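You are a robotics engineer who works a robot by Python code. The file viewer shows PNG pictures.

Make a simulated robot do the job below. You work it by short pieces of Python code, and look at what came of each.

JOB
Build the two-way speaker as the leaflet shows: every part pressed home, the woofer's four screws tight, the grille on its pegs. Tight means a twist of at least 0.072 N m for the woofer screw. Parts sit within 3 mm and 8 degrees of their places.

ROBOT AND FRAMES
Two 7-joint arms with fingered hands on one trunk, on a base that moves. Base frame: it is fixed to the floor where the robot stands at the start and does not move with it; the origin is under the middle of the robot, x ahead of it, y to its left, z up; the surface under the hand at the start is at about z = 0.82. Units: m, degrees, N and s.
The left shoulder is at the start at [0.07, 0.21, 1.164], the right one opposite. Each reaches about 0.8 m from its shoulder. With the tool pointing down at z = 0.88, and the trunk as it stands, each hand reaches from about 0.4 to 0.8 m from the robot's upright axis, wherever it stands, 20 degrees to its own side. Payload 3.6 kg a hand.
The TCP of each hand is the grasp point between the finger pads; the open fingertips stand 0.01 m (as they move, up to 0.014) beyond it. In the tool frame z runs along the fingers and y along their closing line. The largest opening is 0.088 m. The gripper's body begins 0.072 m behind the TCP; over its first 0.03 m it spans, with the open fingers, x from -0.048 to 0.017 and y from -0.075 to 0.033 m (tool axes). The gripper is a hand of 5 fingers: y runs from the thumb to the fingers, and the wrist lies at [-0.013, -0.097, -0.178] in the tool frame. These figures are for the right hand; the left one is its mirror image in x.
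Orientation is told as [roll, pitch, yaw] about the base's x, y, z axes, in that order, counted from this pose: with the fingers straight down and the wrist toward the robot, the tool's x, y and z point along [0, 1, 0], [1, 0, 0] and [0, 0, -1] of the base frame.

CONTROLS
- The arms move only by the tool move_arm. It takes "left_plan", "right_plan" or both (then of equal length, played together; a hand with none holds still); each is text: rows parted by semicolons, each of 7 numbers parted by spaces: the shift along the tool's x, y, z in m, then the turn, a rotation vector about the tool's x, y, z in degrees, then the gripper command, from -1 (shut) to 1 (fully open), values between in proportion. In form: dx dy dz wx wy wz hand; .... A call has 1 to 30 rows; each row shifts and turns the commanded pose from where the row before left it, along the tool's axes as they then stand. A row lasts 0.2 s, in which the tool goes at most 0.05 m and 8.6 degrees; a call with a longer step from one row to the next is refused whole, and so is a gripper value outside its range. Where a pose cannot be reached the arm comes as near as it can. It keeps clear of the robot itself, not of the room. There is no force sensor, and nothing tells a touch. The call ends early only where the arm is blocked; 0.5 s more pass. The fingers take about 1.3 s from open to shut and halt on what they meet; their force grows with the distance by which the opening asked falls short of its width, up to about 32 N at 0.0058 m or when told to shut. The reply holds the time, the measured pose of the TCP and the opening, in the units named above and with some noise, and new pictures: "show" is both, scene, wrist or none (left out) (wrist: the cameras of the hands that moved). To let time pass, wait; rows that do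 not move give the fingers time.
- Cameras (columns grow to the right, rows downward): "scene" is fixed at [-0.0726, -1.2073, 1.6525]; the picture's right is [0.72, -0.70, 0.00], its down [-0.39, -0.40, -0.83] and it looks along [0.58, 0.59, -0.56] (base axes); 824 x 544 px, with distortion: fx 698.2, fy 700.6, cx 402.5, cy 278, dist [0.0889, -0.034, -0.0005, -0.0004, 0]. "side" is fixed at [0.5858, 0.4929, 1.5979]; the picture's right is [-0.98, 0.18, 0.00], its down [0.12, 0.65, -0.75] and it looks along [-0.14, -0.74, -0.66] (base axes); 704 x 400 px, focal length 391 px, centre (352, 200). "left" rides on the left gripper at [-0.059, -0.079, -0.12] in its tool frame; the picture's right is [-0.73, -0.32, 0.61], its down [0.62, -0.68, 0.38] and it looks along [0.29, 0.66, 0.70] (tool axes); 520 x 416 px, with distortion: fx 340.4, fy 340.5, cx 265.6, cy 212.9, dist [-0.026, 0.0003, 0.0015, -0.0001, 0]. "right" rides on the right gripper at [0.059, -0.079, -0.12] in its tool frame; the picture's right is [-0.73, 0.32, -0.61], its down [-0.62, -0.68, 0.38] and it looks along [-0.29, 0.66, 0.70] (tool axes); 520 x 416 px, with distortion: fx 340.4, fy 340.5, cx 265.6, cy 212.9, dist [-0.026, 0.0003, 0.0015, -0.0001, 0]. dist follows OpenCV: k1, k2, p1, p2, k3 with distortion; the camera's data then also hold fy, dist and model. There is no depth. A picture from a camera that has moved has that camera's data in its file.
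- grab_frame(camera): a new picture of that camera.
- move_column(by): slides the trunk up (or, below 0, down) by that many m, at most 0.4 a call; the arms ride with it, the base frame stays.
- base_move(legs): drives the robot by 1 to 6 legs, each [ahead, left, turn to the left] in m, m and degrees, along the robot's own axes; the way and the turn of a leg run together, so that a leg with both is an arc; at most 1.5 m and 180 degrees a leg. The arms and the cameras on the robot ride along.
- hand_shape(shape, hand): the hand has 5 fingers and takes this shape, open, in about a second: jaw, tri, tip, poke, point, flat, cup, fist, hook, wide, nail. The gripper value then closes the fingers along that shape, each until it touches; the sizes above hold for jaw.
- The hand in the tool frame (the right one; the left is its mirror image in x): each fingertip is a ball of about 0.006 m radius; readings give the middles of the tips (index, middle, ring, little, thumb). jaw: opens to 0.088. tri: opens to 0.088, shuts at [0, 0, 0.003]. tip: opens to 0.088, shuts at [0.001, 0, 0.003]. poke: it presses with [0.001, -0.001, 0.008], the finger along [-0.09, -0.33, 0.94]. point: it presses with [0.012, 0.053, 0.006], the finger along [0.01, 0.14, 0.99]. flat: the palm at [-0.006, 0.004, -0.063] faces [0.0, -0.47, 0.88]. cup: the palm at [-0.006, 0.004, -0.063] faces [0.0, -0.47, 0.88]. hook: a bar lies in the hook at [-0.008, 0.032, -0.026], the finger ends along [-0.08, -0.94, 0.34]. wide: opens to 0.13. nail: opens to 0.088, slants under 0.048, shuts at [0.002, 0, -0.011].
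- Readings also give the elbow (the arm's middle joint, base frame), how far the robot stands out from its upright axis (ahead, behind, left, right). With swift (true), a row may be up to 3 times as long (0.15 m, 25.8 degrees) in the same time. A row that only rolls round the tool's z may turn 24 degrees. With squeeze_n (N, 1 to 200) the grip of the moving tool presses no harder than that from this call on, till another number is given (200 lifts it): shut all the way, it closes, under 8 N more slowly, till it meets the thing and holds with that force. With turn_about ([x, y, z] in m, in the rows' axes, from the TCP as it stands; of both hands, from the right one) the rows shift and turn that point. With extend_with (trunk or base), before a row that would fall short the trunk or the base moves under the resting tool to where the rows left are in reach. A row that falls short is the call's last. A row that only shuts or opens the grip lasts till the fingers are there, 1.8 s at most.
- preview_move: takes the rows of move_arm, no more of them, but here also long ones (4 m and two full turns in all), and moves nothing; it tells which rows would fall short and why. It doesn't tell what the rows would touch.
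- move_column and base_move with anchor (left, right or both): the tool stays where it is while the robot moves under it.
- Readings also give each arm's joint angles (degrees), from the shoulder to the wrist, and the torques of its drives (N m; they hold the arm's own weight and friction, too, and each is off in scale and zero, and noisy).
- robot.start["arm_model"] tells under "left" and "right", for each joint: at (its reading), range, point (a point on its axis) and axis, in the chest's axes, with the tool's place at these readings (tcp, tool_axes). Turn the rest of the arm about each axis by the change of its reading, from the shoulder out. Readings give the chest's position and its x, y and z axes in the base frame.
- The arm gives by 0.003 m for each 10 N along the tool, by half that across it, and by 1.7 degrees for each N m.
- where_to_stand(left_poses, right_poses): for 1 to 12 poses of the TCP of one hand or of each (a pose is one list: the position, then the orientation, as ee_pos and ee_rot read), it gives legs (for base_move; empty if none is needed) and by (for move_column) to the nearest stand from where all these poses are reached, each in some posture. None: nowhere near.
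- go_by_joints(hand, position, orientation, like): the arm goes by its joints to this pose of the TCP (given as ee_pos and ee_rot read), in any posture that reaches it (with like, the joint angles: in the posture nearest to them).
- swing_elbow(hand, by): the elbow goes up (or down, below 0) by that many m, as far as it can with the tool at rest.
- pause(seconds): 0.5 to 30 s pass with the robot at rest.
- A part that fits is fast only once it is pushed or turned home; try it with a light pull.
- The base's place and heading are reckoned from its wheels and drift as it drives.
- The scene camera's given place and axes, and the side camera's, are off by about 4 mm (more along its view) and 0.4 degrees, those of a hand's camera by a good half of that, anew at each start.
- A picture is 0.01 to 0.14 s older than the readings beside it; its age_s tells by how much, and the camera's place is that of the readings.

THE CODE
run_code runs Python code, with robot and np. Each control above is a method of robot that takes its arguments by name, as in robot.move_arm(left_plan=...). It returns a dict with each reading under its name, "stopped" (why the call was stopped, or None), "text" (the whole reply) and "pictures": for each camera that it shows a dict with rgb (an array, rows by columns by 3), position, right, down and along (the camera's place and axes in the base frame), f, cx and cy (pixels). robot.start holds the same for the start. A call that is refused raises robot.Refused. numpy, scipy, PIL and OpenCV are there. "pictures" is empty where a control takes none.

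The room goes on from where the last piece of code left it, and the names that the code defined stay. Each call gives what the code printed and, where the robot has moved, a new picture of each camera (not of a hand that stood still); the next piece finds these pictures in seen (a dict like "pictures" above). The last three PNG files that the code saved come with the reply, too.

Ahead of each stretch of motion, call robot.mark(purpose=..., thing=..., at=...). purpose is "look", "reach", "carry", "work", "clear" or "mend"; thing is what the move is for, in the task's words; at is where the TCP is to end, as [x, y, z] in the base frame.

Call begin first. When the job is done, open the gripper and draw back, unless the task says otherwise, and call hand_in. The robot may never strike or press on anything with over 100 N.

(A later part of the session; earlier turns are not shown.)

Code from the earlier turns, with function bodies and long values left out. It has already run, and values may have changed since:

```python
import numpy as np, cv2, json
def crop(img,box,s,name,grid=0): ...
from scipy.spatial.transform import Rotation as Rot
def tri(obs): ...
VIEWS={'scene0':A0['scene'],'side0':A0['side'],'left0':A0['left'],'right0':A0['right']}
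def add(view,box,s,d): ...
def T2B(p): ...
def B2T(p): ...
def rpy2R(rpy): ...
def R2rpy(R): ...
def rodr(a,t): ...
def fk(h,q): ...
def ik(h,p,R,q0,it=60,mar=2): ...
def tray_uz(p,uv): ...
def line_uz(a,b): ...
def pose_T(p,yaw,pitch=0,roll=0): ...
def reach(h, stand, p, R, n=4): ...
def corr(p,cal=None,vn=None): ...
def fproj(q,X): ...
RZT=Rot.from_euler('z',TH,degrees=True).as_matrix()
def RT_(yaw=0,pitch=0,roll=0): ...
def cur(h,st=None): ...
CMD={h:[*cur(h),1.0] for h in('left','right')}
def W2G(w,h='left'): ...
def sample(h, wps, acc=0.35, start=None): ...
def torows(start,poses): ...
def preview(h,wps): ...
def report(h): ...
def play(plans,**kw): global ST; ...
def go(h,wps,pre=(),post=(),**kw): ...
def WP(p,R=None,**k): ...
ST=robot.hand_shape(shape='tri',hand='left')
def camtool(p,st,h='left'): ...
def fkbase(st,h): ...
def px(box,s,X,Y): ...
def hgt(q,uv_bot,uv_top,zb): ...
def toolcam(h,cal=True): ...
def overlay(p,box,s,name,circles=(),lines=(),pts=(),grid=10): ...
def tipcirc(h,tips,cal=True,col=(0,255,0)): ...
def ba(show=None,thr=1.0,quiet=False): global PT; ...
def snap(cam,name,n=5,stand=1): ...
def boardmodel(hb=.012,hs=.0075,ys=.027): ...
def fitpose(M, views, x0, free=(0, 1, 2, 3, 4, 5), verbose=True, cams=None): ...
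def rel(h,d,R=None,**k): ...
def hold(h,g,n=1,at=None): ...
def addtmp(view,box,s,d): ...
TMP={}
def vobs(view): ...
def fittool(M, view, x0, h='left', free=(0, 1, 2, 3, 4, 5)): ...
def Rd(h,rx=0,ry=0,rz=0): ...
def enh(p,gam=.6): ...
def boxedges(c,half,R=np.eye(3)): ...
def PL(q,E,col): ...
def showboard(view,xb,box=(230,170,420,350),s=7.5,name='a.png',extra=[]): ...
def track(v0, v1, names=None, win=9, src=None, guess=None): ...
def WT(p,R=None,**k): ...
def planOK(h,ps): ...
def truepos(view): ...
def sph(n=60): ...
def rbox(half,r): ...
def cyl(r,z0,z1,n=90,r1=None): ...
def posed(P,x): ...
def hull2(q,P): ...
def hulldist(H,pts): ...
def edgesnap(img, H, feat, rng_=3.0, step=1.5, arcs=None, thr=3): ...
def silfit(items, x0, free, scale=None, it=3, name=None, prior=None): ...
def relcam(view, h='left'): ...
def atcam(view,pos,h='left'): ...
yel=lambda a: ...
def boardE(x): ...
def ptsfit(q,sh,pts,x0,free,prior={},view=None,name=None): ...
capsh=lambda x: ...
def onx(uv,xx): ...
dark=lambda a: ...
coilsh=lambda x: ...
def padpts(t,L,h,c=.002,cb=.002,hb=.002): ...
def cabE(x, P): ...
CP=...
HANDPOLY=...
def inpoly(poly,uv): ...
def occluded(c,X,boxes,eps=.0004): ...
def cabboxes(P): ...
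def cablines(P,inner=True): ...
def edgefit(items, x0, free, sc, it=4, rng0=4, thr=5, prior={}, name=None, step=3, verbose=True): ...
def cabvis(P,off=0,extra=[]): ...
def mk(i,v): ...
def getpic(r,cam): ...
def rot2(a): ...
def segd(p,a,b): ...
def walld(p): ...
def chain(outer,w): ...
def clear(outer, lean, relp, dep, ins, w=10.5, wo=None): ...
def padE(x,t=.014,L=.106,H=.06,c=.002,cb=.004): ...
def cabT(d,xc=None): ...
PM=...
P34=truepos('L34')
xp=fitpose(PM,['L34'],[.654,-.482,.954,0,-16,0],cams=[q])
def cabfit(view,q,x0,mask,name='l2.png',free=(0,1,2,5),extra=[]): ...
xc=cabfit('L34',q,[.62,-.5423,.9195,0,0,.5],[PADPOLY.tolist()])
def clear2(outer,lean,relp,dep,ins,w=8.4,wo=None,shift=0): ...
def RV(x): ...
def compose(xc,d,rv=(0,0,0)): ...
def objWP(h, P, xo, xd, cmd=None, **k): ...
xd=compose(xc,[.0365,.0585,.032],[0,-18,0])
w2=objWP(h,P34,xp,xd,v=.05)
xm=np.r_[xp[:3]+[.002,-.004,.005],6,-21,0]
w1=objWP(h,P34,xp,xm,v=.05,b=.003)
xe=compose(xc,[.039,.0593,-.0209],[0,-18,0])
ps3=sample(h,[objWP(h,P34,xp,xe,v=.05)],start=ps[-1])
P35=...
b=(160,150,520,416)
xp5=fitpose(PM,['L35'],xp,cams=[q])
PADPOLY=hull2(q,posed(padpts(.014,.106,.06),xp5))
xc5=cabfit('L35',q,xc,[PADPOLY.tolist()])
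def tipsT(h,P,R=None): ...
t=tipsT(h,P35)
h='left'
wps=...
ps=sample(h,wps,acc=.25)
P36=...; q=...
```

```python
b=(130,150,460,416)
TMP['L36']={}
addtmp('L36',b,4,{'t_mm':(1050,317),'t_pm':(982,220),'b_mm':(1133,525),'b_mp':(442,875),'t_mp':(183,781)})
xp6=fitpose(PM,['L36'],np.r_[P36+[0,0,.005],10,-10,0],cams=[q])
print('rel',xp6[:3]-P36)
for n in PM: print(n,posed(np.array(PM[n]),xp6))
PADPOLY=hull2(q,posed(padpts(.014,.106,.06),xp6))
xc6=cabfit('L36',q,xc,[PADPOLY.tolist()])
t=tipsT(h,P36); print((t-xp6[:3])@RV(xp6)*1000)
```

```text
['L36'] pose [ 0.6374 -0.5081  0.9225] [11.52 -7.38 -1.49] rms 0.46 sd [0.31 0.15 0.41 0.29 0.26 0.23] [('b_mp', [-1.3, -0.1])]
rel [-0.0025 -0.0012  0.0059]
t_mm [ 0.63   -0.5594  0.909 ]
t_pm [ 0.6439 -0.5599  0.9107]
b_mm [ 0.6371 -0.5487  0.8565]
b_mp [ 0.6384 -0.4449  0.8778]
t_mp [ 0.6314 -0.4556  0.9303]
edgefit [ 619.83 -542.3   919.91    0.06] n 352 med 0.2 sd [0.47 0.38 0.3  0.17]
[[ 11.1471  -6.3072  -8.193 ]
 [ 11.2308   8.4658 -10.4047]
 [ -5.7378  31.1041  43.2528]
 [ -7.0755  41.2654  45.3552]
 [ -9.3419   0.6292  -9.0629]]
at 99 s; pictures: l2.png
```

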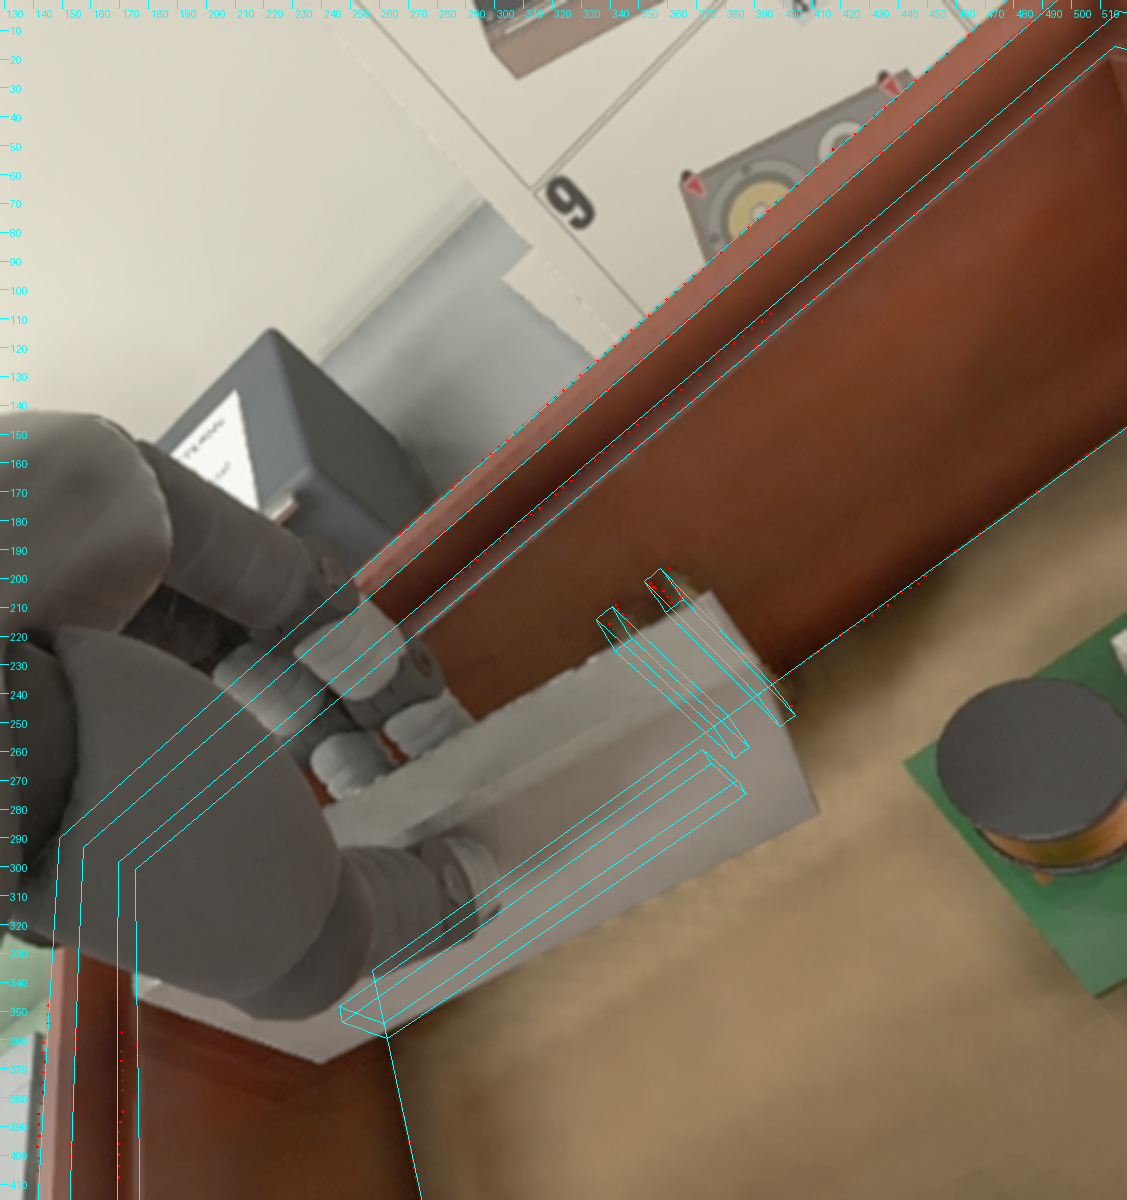

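```python
xc6[5]=.35
xd=compose(xc6,[.027,.0570,-.007],[0,-18,0])
w=objWP(h,P36,xp6,xd,v=.06); ps=sample(h,[w],acc=.2)
print(len(ps),planOK(h,ps),B2T(w['p']),R2rpy(RZT.T@w['R']))
def predict(view,P,xo,P2):
    dR=RZT.T@CMD['left'][1]@VIEWS[view]['cmd'][1].T@RZT
    return np.r_[P2+dR@(xo[:3]-P),Rot.from_matrix(dR@RV(xo)).as_rotvec(degrees=True)]
def padfit(view,q,x0,name='l.png',lines=None):
    def L(x):
        E=padE(x); return [E[i] for i in(3,5+2,4,9+0,10,12,13,11,7)]
    return edgefit([dict(view=view,cam=q,lines=lines or L,mask=[HANDPOLY])],x0,range(6),[.001]*3+[1]*3,name=name,rng0=3)
if planOK(h,ps):
    robot.mark(purpose='carry',thing='pad',at=w['p'].tolist())
    play({h:ps})
    snap('left','L37'); P37=truepos('L37'); q=atcam('L37',P37)
    xg=predict('L36',P36,xp6,P37)
    overlay(enh(VIEWS['L37'],.6),(130,150,460,416),4,'l.png',lines=PL(q,padE(xg),(255,0,0)))
    crop(enh(VIEWS['L37'],.5),(130,150,460,416),4,'l2.png',10)
```

```text
7 True [ 0.6531 -0.4851  0.9059] [-12.3715 -20.2149   3.6709]
TEXT: ["left joints allow a turn about the tool's z of: [190.0, -100.0]"]
left t 100.5 T [ 0.6492 -0.4831  0.9071] rpy [-12.5 -20.3   3.8] err mm [-4.   2.   1.2] deg [-0.1 -0.1  0.1] w 0.0092 chest 1.1626 
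   q [94.7, 9.7, -119.3, 98.5, 24.9, -66.9, 124.5] 
   tq [18.21, -0.31, 4.47, -0.4, -0.65, -0.4, 0.14] stopped None
L37 tool by cam pose [ 0.6486 -0.4846  0.9068] minus cmd [-4.5  0.5  0.9] [ 0.06 -0.02  0.12]
at 100 s; pictures: scene, left, side, l.png, l2.png
```

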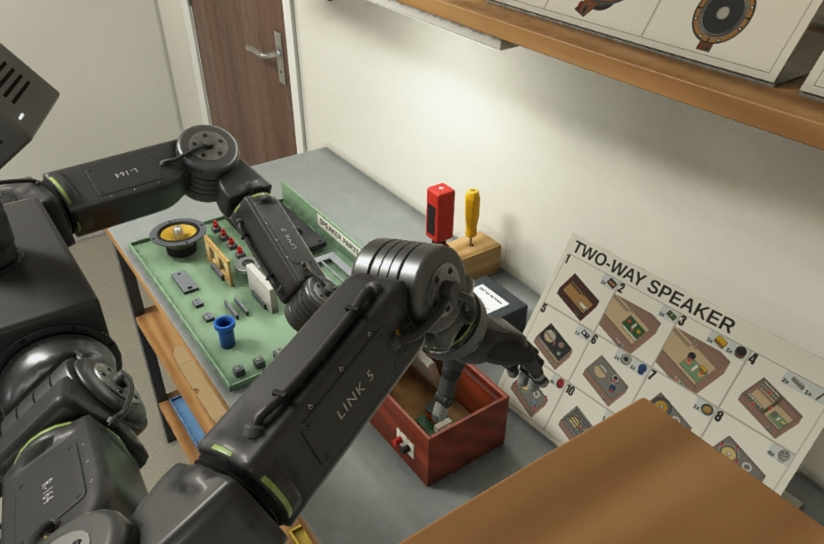

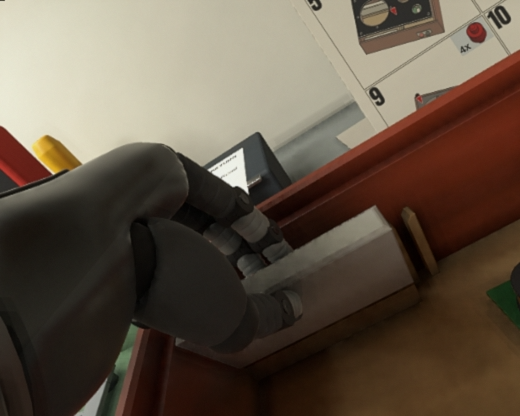

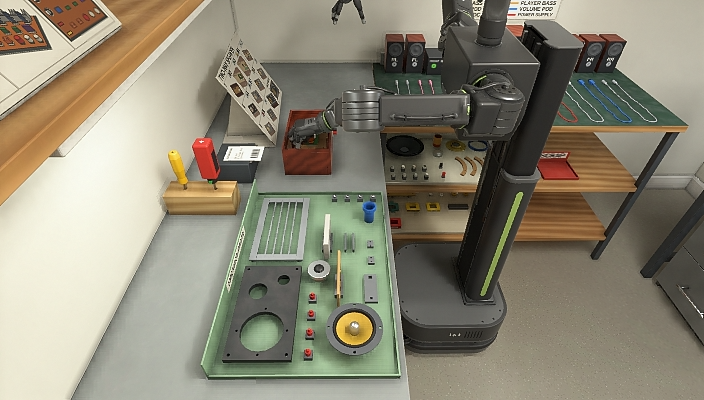

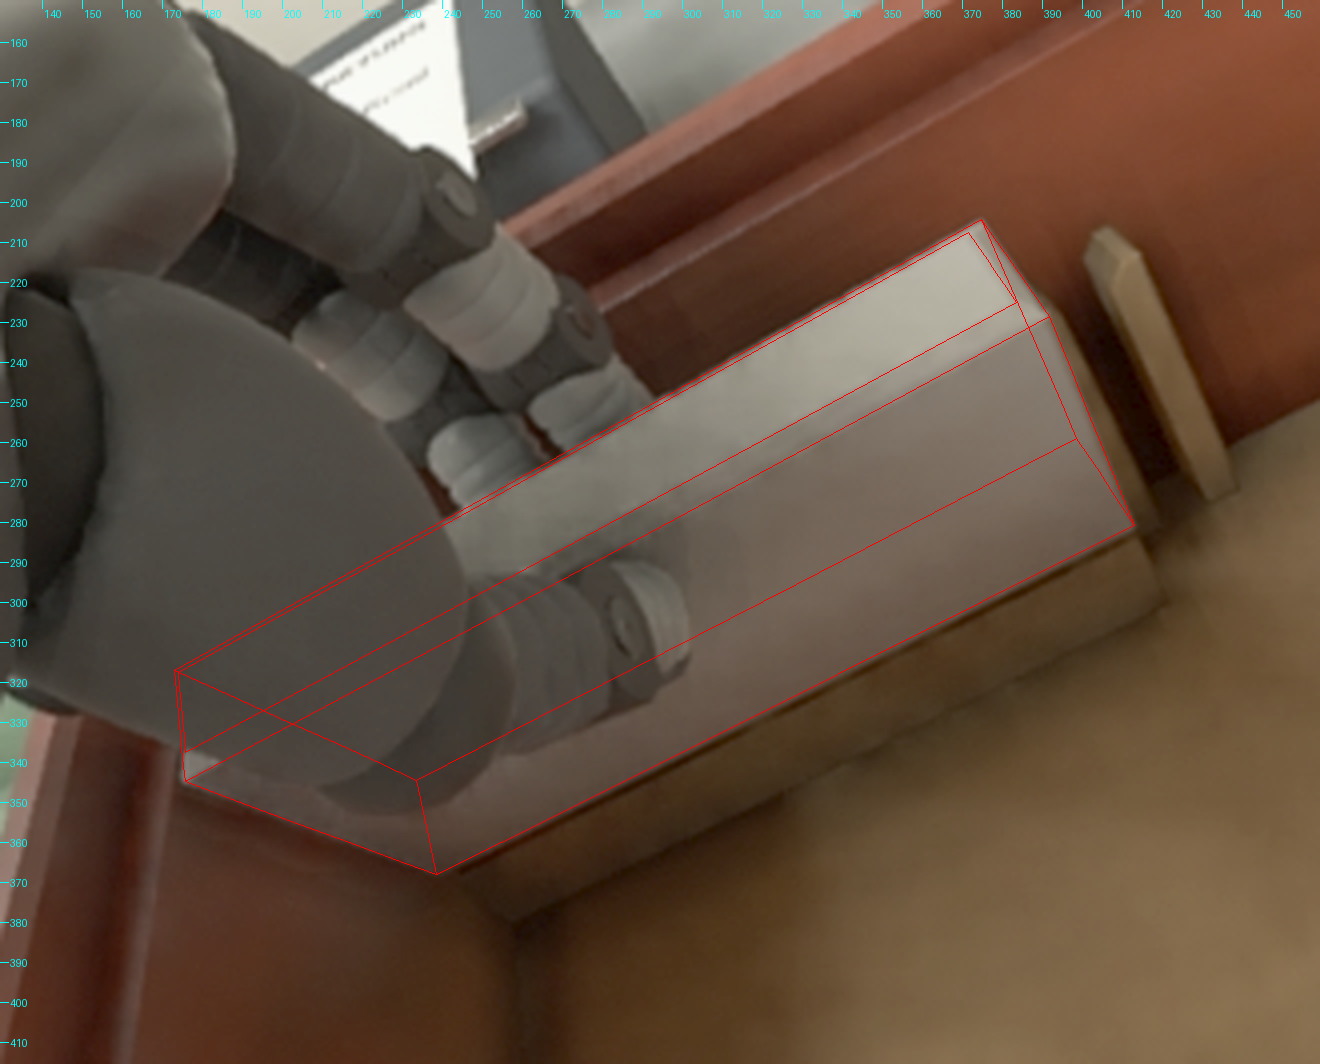

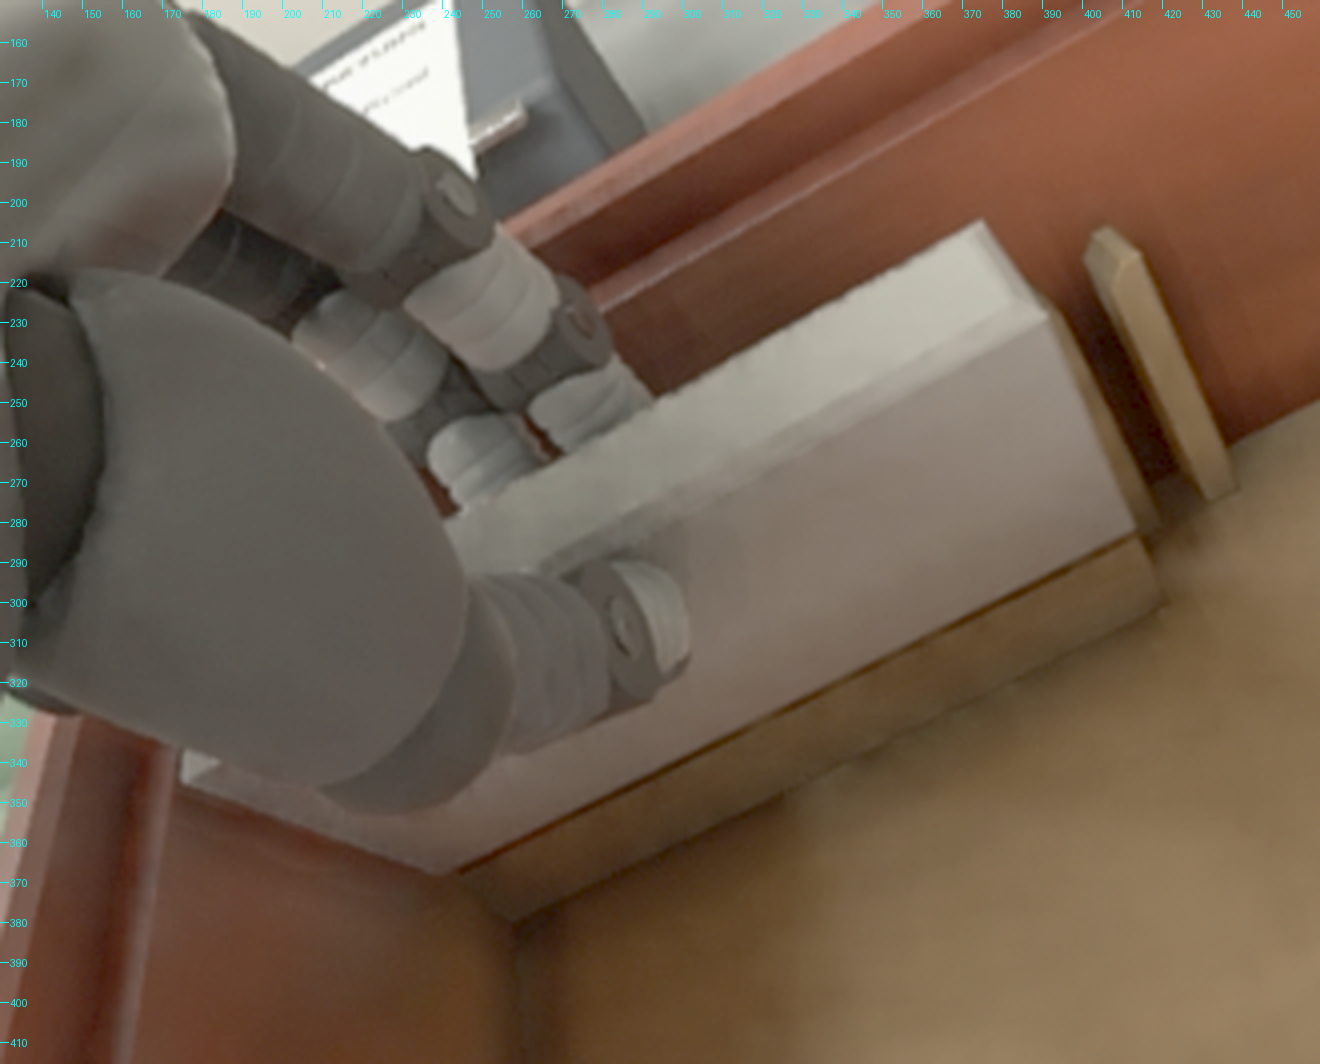

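```python
PADPOLY=hull2(q,posed(padpts(.014,.106,.06),xg))
xc7=cabfit('L37',q,xc6,[PADPOLY.tolist()])
def incab(X,xc): return (np.array(X)-xc[:3])@RV(xc)
for n in PM: print(n,np.round(incab(posed(np.array(PM[n]),xg),xc7)*1000,1))
# rib corners from two views
q5=atcam('L35',P35); q4=atcam('L34',P34)
overlay(enh(VIEWS['L35'],.45),(270,250,490,416),6,'l.png',lines=PL(q5,[e for e in cabE(xc5,CP) if e[:,0].min()>.63],(0,255,255)))
crop(enh(VIEWS['L35'],.45),(270,250,490,416),6,'l3.png',10)
```

```text
edgefit [ 618.15 -543.72  920.44   -0.01] n 474 med 0.27 sd [0.34 0.18 0.17 0.18]
t_mm [ 21.3   5.9 -12. ]
t_pm [34.6  6.  -7.6]
b_mm [ 38.    6.  -63.3]
b_mp [ 37.3 112.  -63.3]
t_mp [ 20.7 111.9 -12. ]
at 100 s; pictures: l2.png, l.png, l3.png
```

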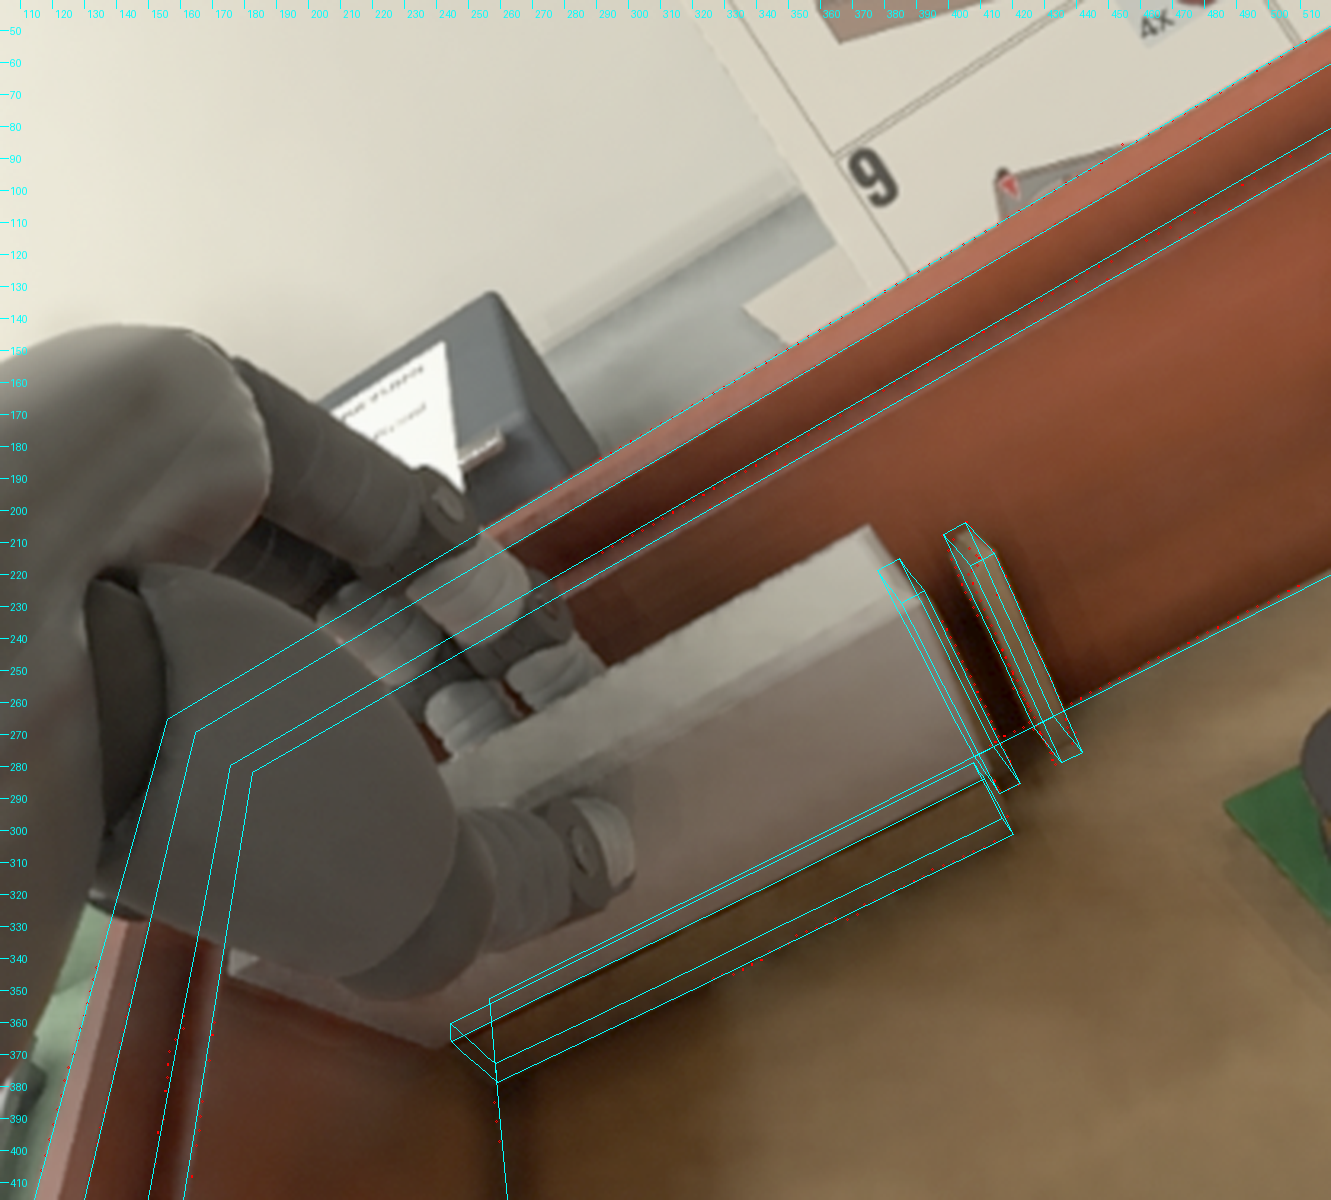

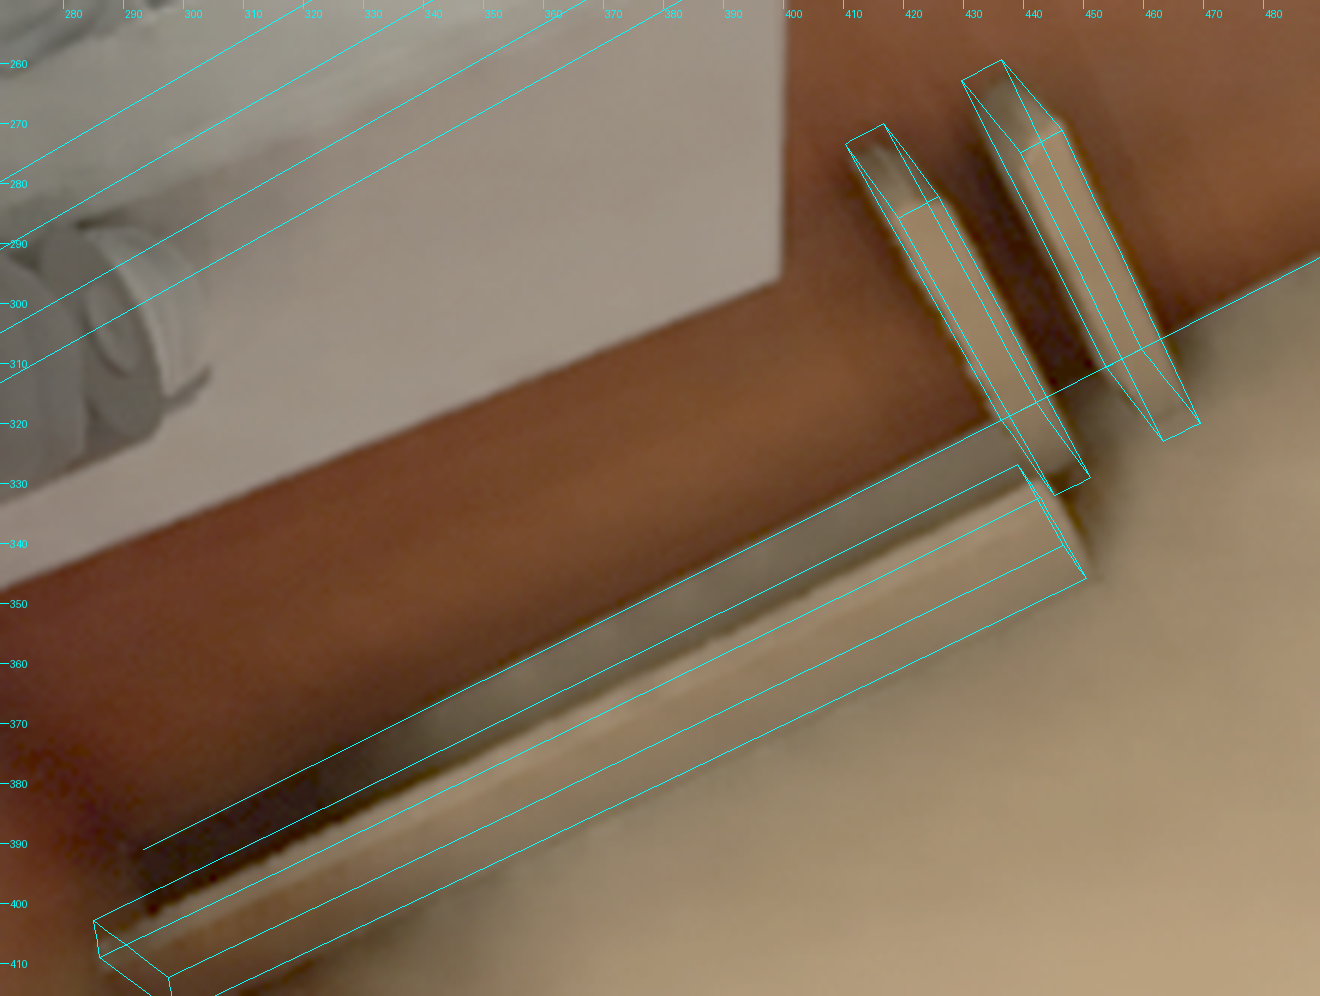

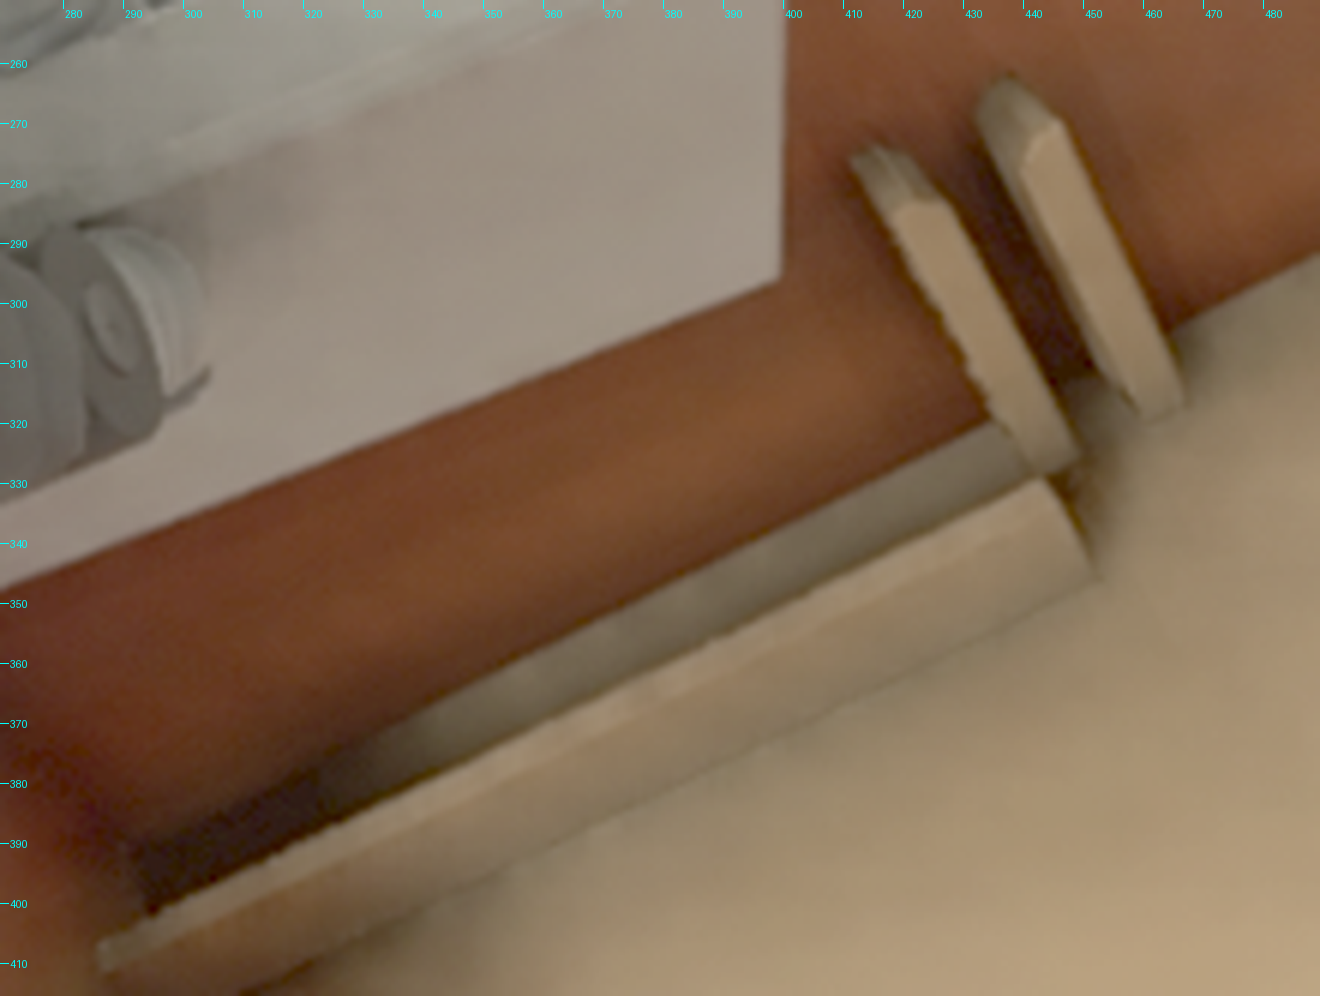

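```python
xc7[5]=.15
w1=objWP(h,P37,xg,compose(xc7,[.0378,.0593,-.010],[0,-18,0]),v=.04,b=.004)
w2=objWP(h,P37,xg,compose(xc7,[.0391,.0593,-.0225],[0,-18,0]),v=.03)
ps=sample(h,[w1,w2],acc=.15)
print(len(ps),planOK(h,ps))
play({h:ps})
snap('left','L38'); P38=truepos('L38'); q=atcam('L38',P38)
xg8=predict('L37',P37,xg,P38)
PADPOLY=hull2(q,posed(padpts(.014,.106,.06),xg8))
xc8=cabfit('L38',q,xc7,[PADPOLY.tolist()],name=None)
for n in PM: print(n,np.round(incab(posed(np.array(PM[n]),xg8),xc8)*1000,1))
overlay(enh(VIEWS['L38'],.5),(130,150,460,416),4,'l.png',lines=PL(q,padE(xg8),(255,0,0)))
crop(enh(VIEWS['L38'],.5),(130,150,460,416),4,'l2.png',10)
```

```text
5 True
TEXT: ["left joints allow a turn about the tool's z of: [180.0, -110.0]"]
left t 102.0 T [ 0.66   -0.4844  0.8934] rpy [-12.4 -20.6   3.5] err mm [-5.1  0.3  2.1] deg [-0.  -0.4  0. ] w 0.0086 chest 1.1608 
   q [89.8, 10.5, -115.9, 94.9, 22.0, -66.2, 120.5] 
   tq [17.39, 2.81, 3.37, -1.66, -0.37, -0.91, 0.15] stopped None
L38 tool by cam pose [ 0.6591 -0.4851  0.894 ] minus cmd [-6.  -0.4  2.7] [ 0.18 -0.42  0.15]
edgefit [ 620.36 -544.28  919.58   -0.2 ] n 416 med 0.21 sd [0.38 0.23 0.2  0.19]
t_mm [ 29.5   5.7 -24.4]
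t_pm [ 42.8   5.8 -20. ]
b_mm [ 46.2   5.8 -75.7]
b_mp [ 45.6 111.8 -75.7]
t_mp [ 28.9 111.7 -24.4]
at 102 s; pictures: scene, left, side, l.png, l2.png
```

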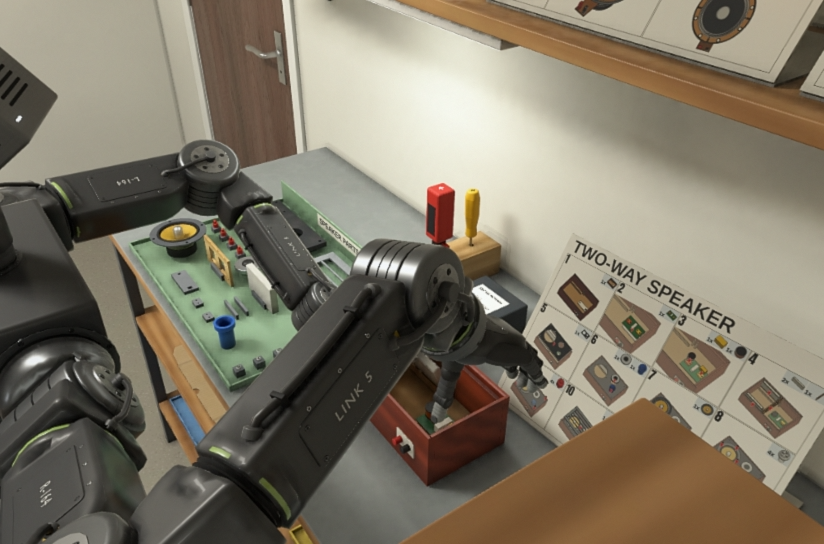

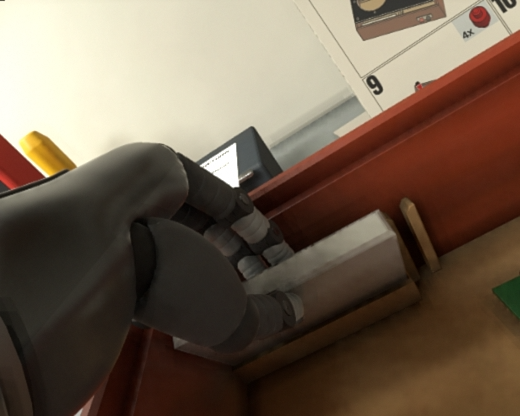

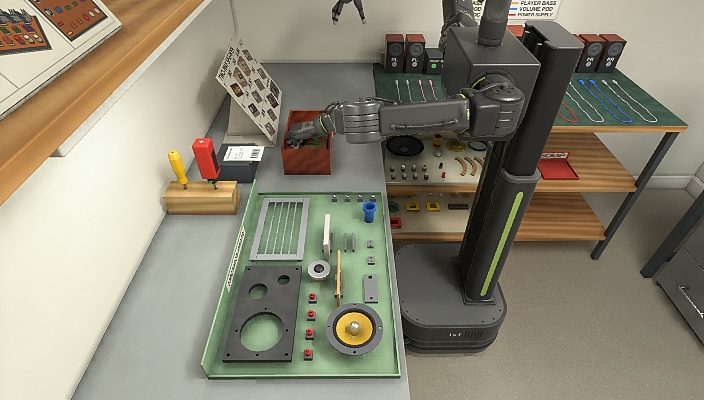

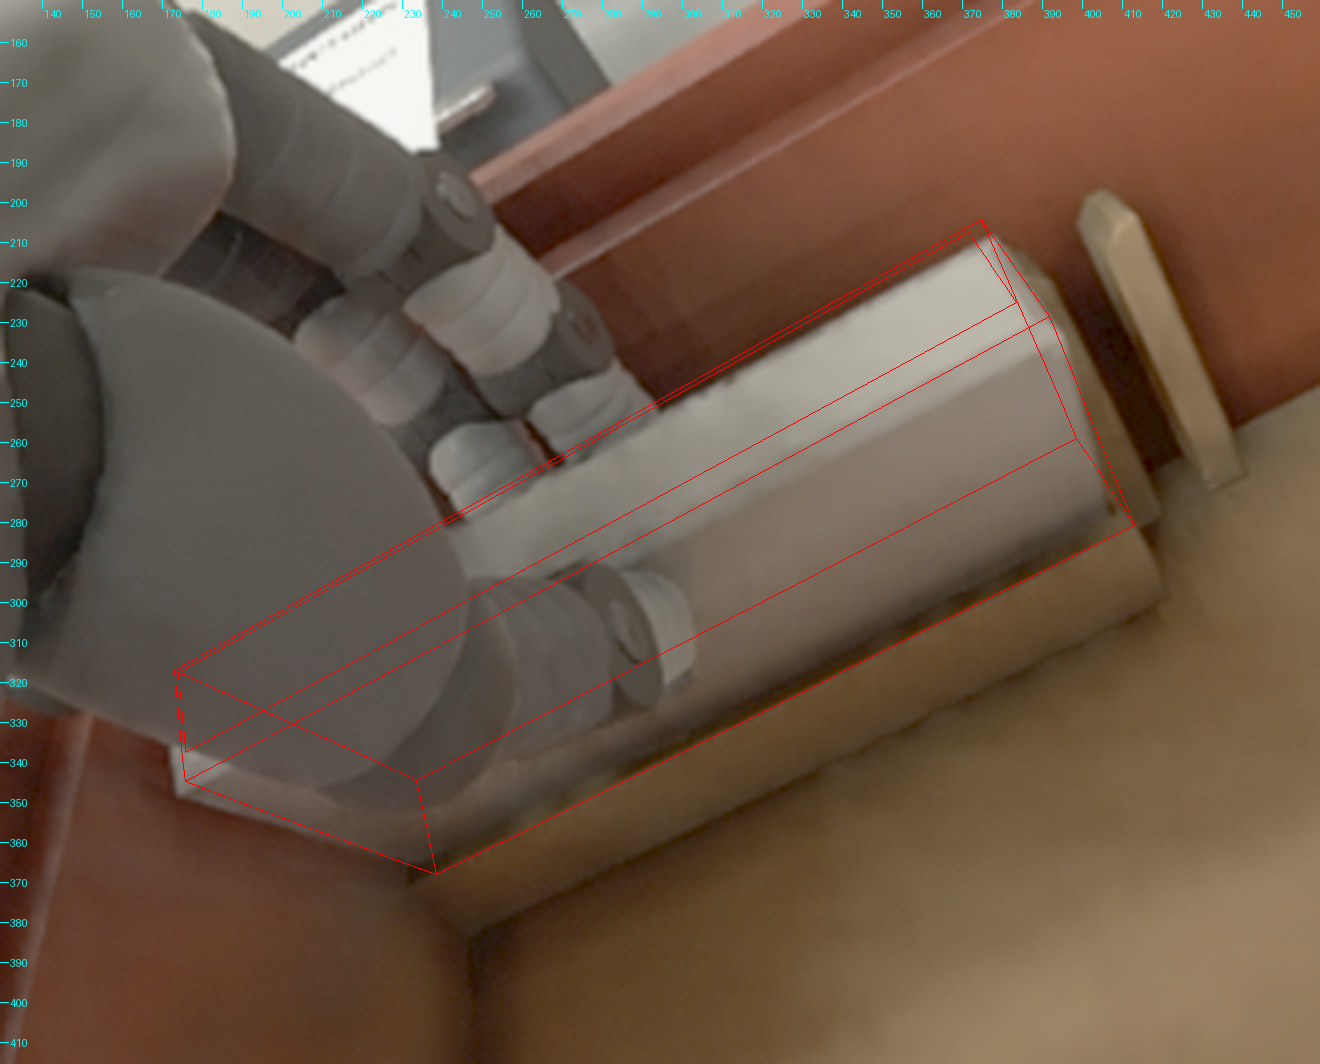

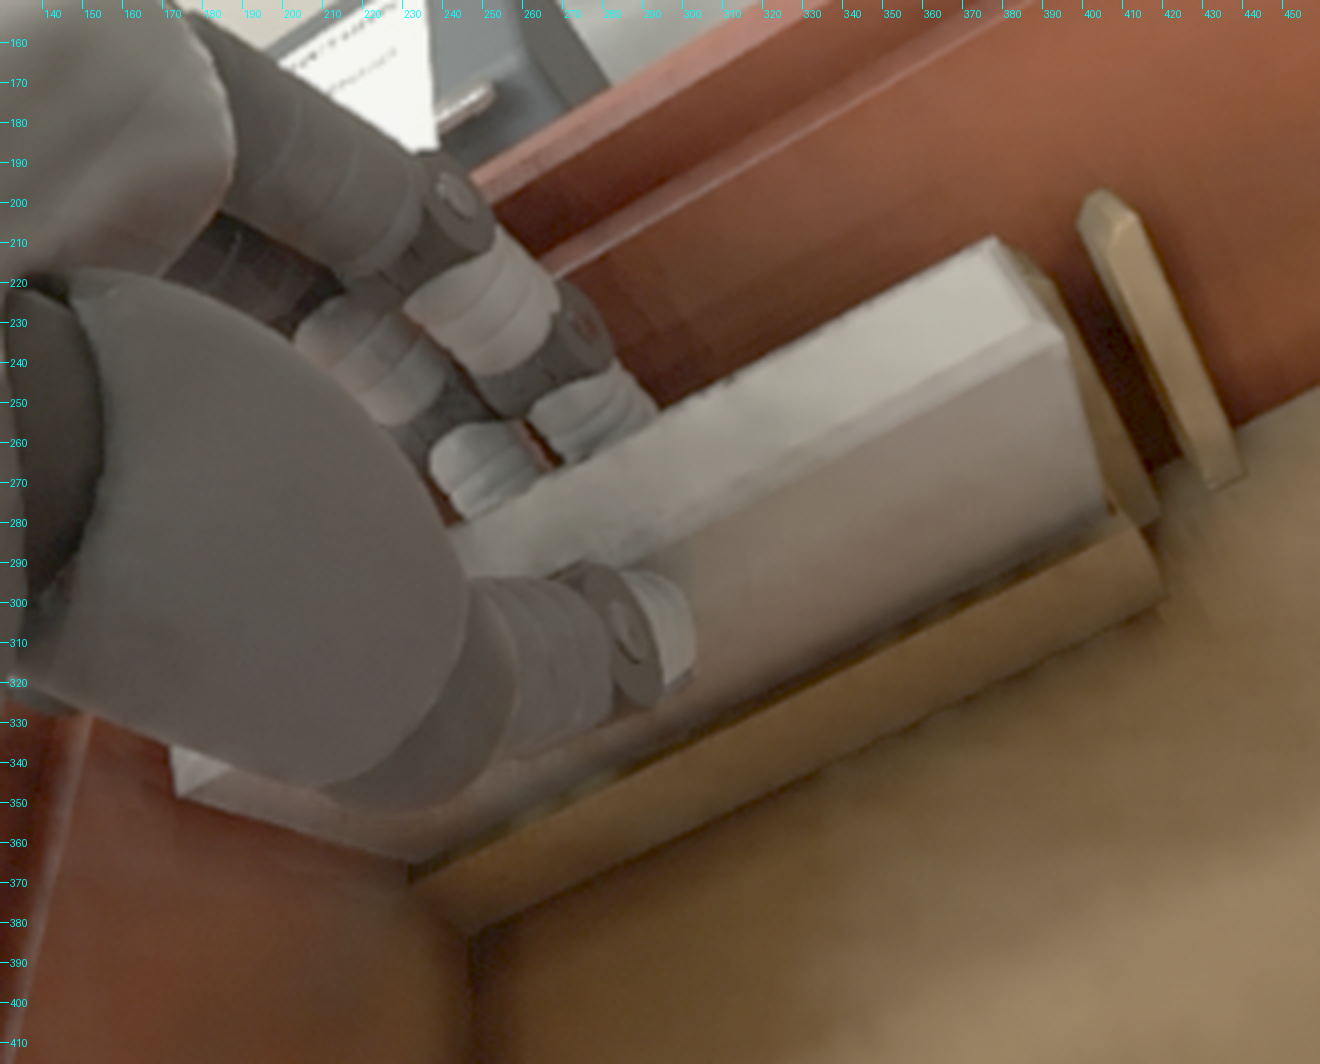

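```python
b=(130,150,460,416)
TMP['L38']={}
addtmp('L38',b,4,{'t_mm':(1064,340),'t_pm':(995,236),'b_mm':(1110,505),'b_mp':(420,863),'t_mp':(177,795)})
xp8=fitpose(PM,['L38'],xg8,cams=[q])
for n in PM: print(n,np.round(incab(posed(np.array(PM[n]),xp8),xc8)*1000,1))
print(np.round(incab(tipsT(h,P38),xc8)*1000,1))
overlay(enh(VIEWS['L38'],.4),(130,150,460,416),4,'l.png',lines=PL(q,padE(xp8),(255,0,0))+PL(q,[e for e in cabE(xc8,CP) if e[:,0].min()>.63],(0,255,255)))
snap('scene','S38'); snap('side','D38')
a=np.hstack([VIEWS['S17']['rgb'][350:490,360:520],VIEWS['S38']['rgb'][350:490,360:520]]); crop(a,(0,0,320,140),4.5,'s.png')
crop(enh(VIEWS['D38'],.8),(265,90,355,185),12,'d.png',10)
```

```text
['L38'] pose [ 0.6536 -0.4859  0.8989] [  2.   -23.14   0.7 ] rms 1.07 sd [1.07 0.44 0.94 0.83 1.38 0.71] [('b_mm', [0.3, 2.9]), ('b_mp', [-0.8, -1.0])]
t_mm [ 28.6   5.5 -26.9]
t_pm [ 41.5   5.7 -21.4]
b_mm [ 49.8   7.6 -76.6]
b_mp [ 47.4 113.5 -73.2]
t_mp [ 26.2 111.5 -23.6]
[[ 46.7  51.5 -24.7]
 [ 48.4  66.8 -26.5]
 [ 16.2  89.8  19.1]
 [ 14.3  99.9  20.7]
 [ 28.2  58.9 -32.7]]
at 102 s; pictures: l.png, s.png, d.png
```

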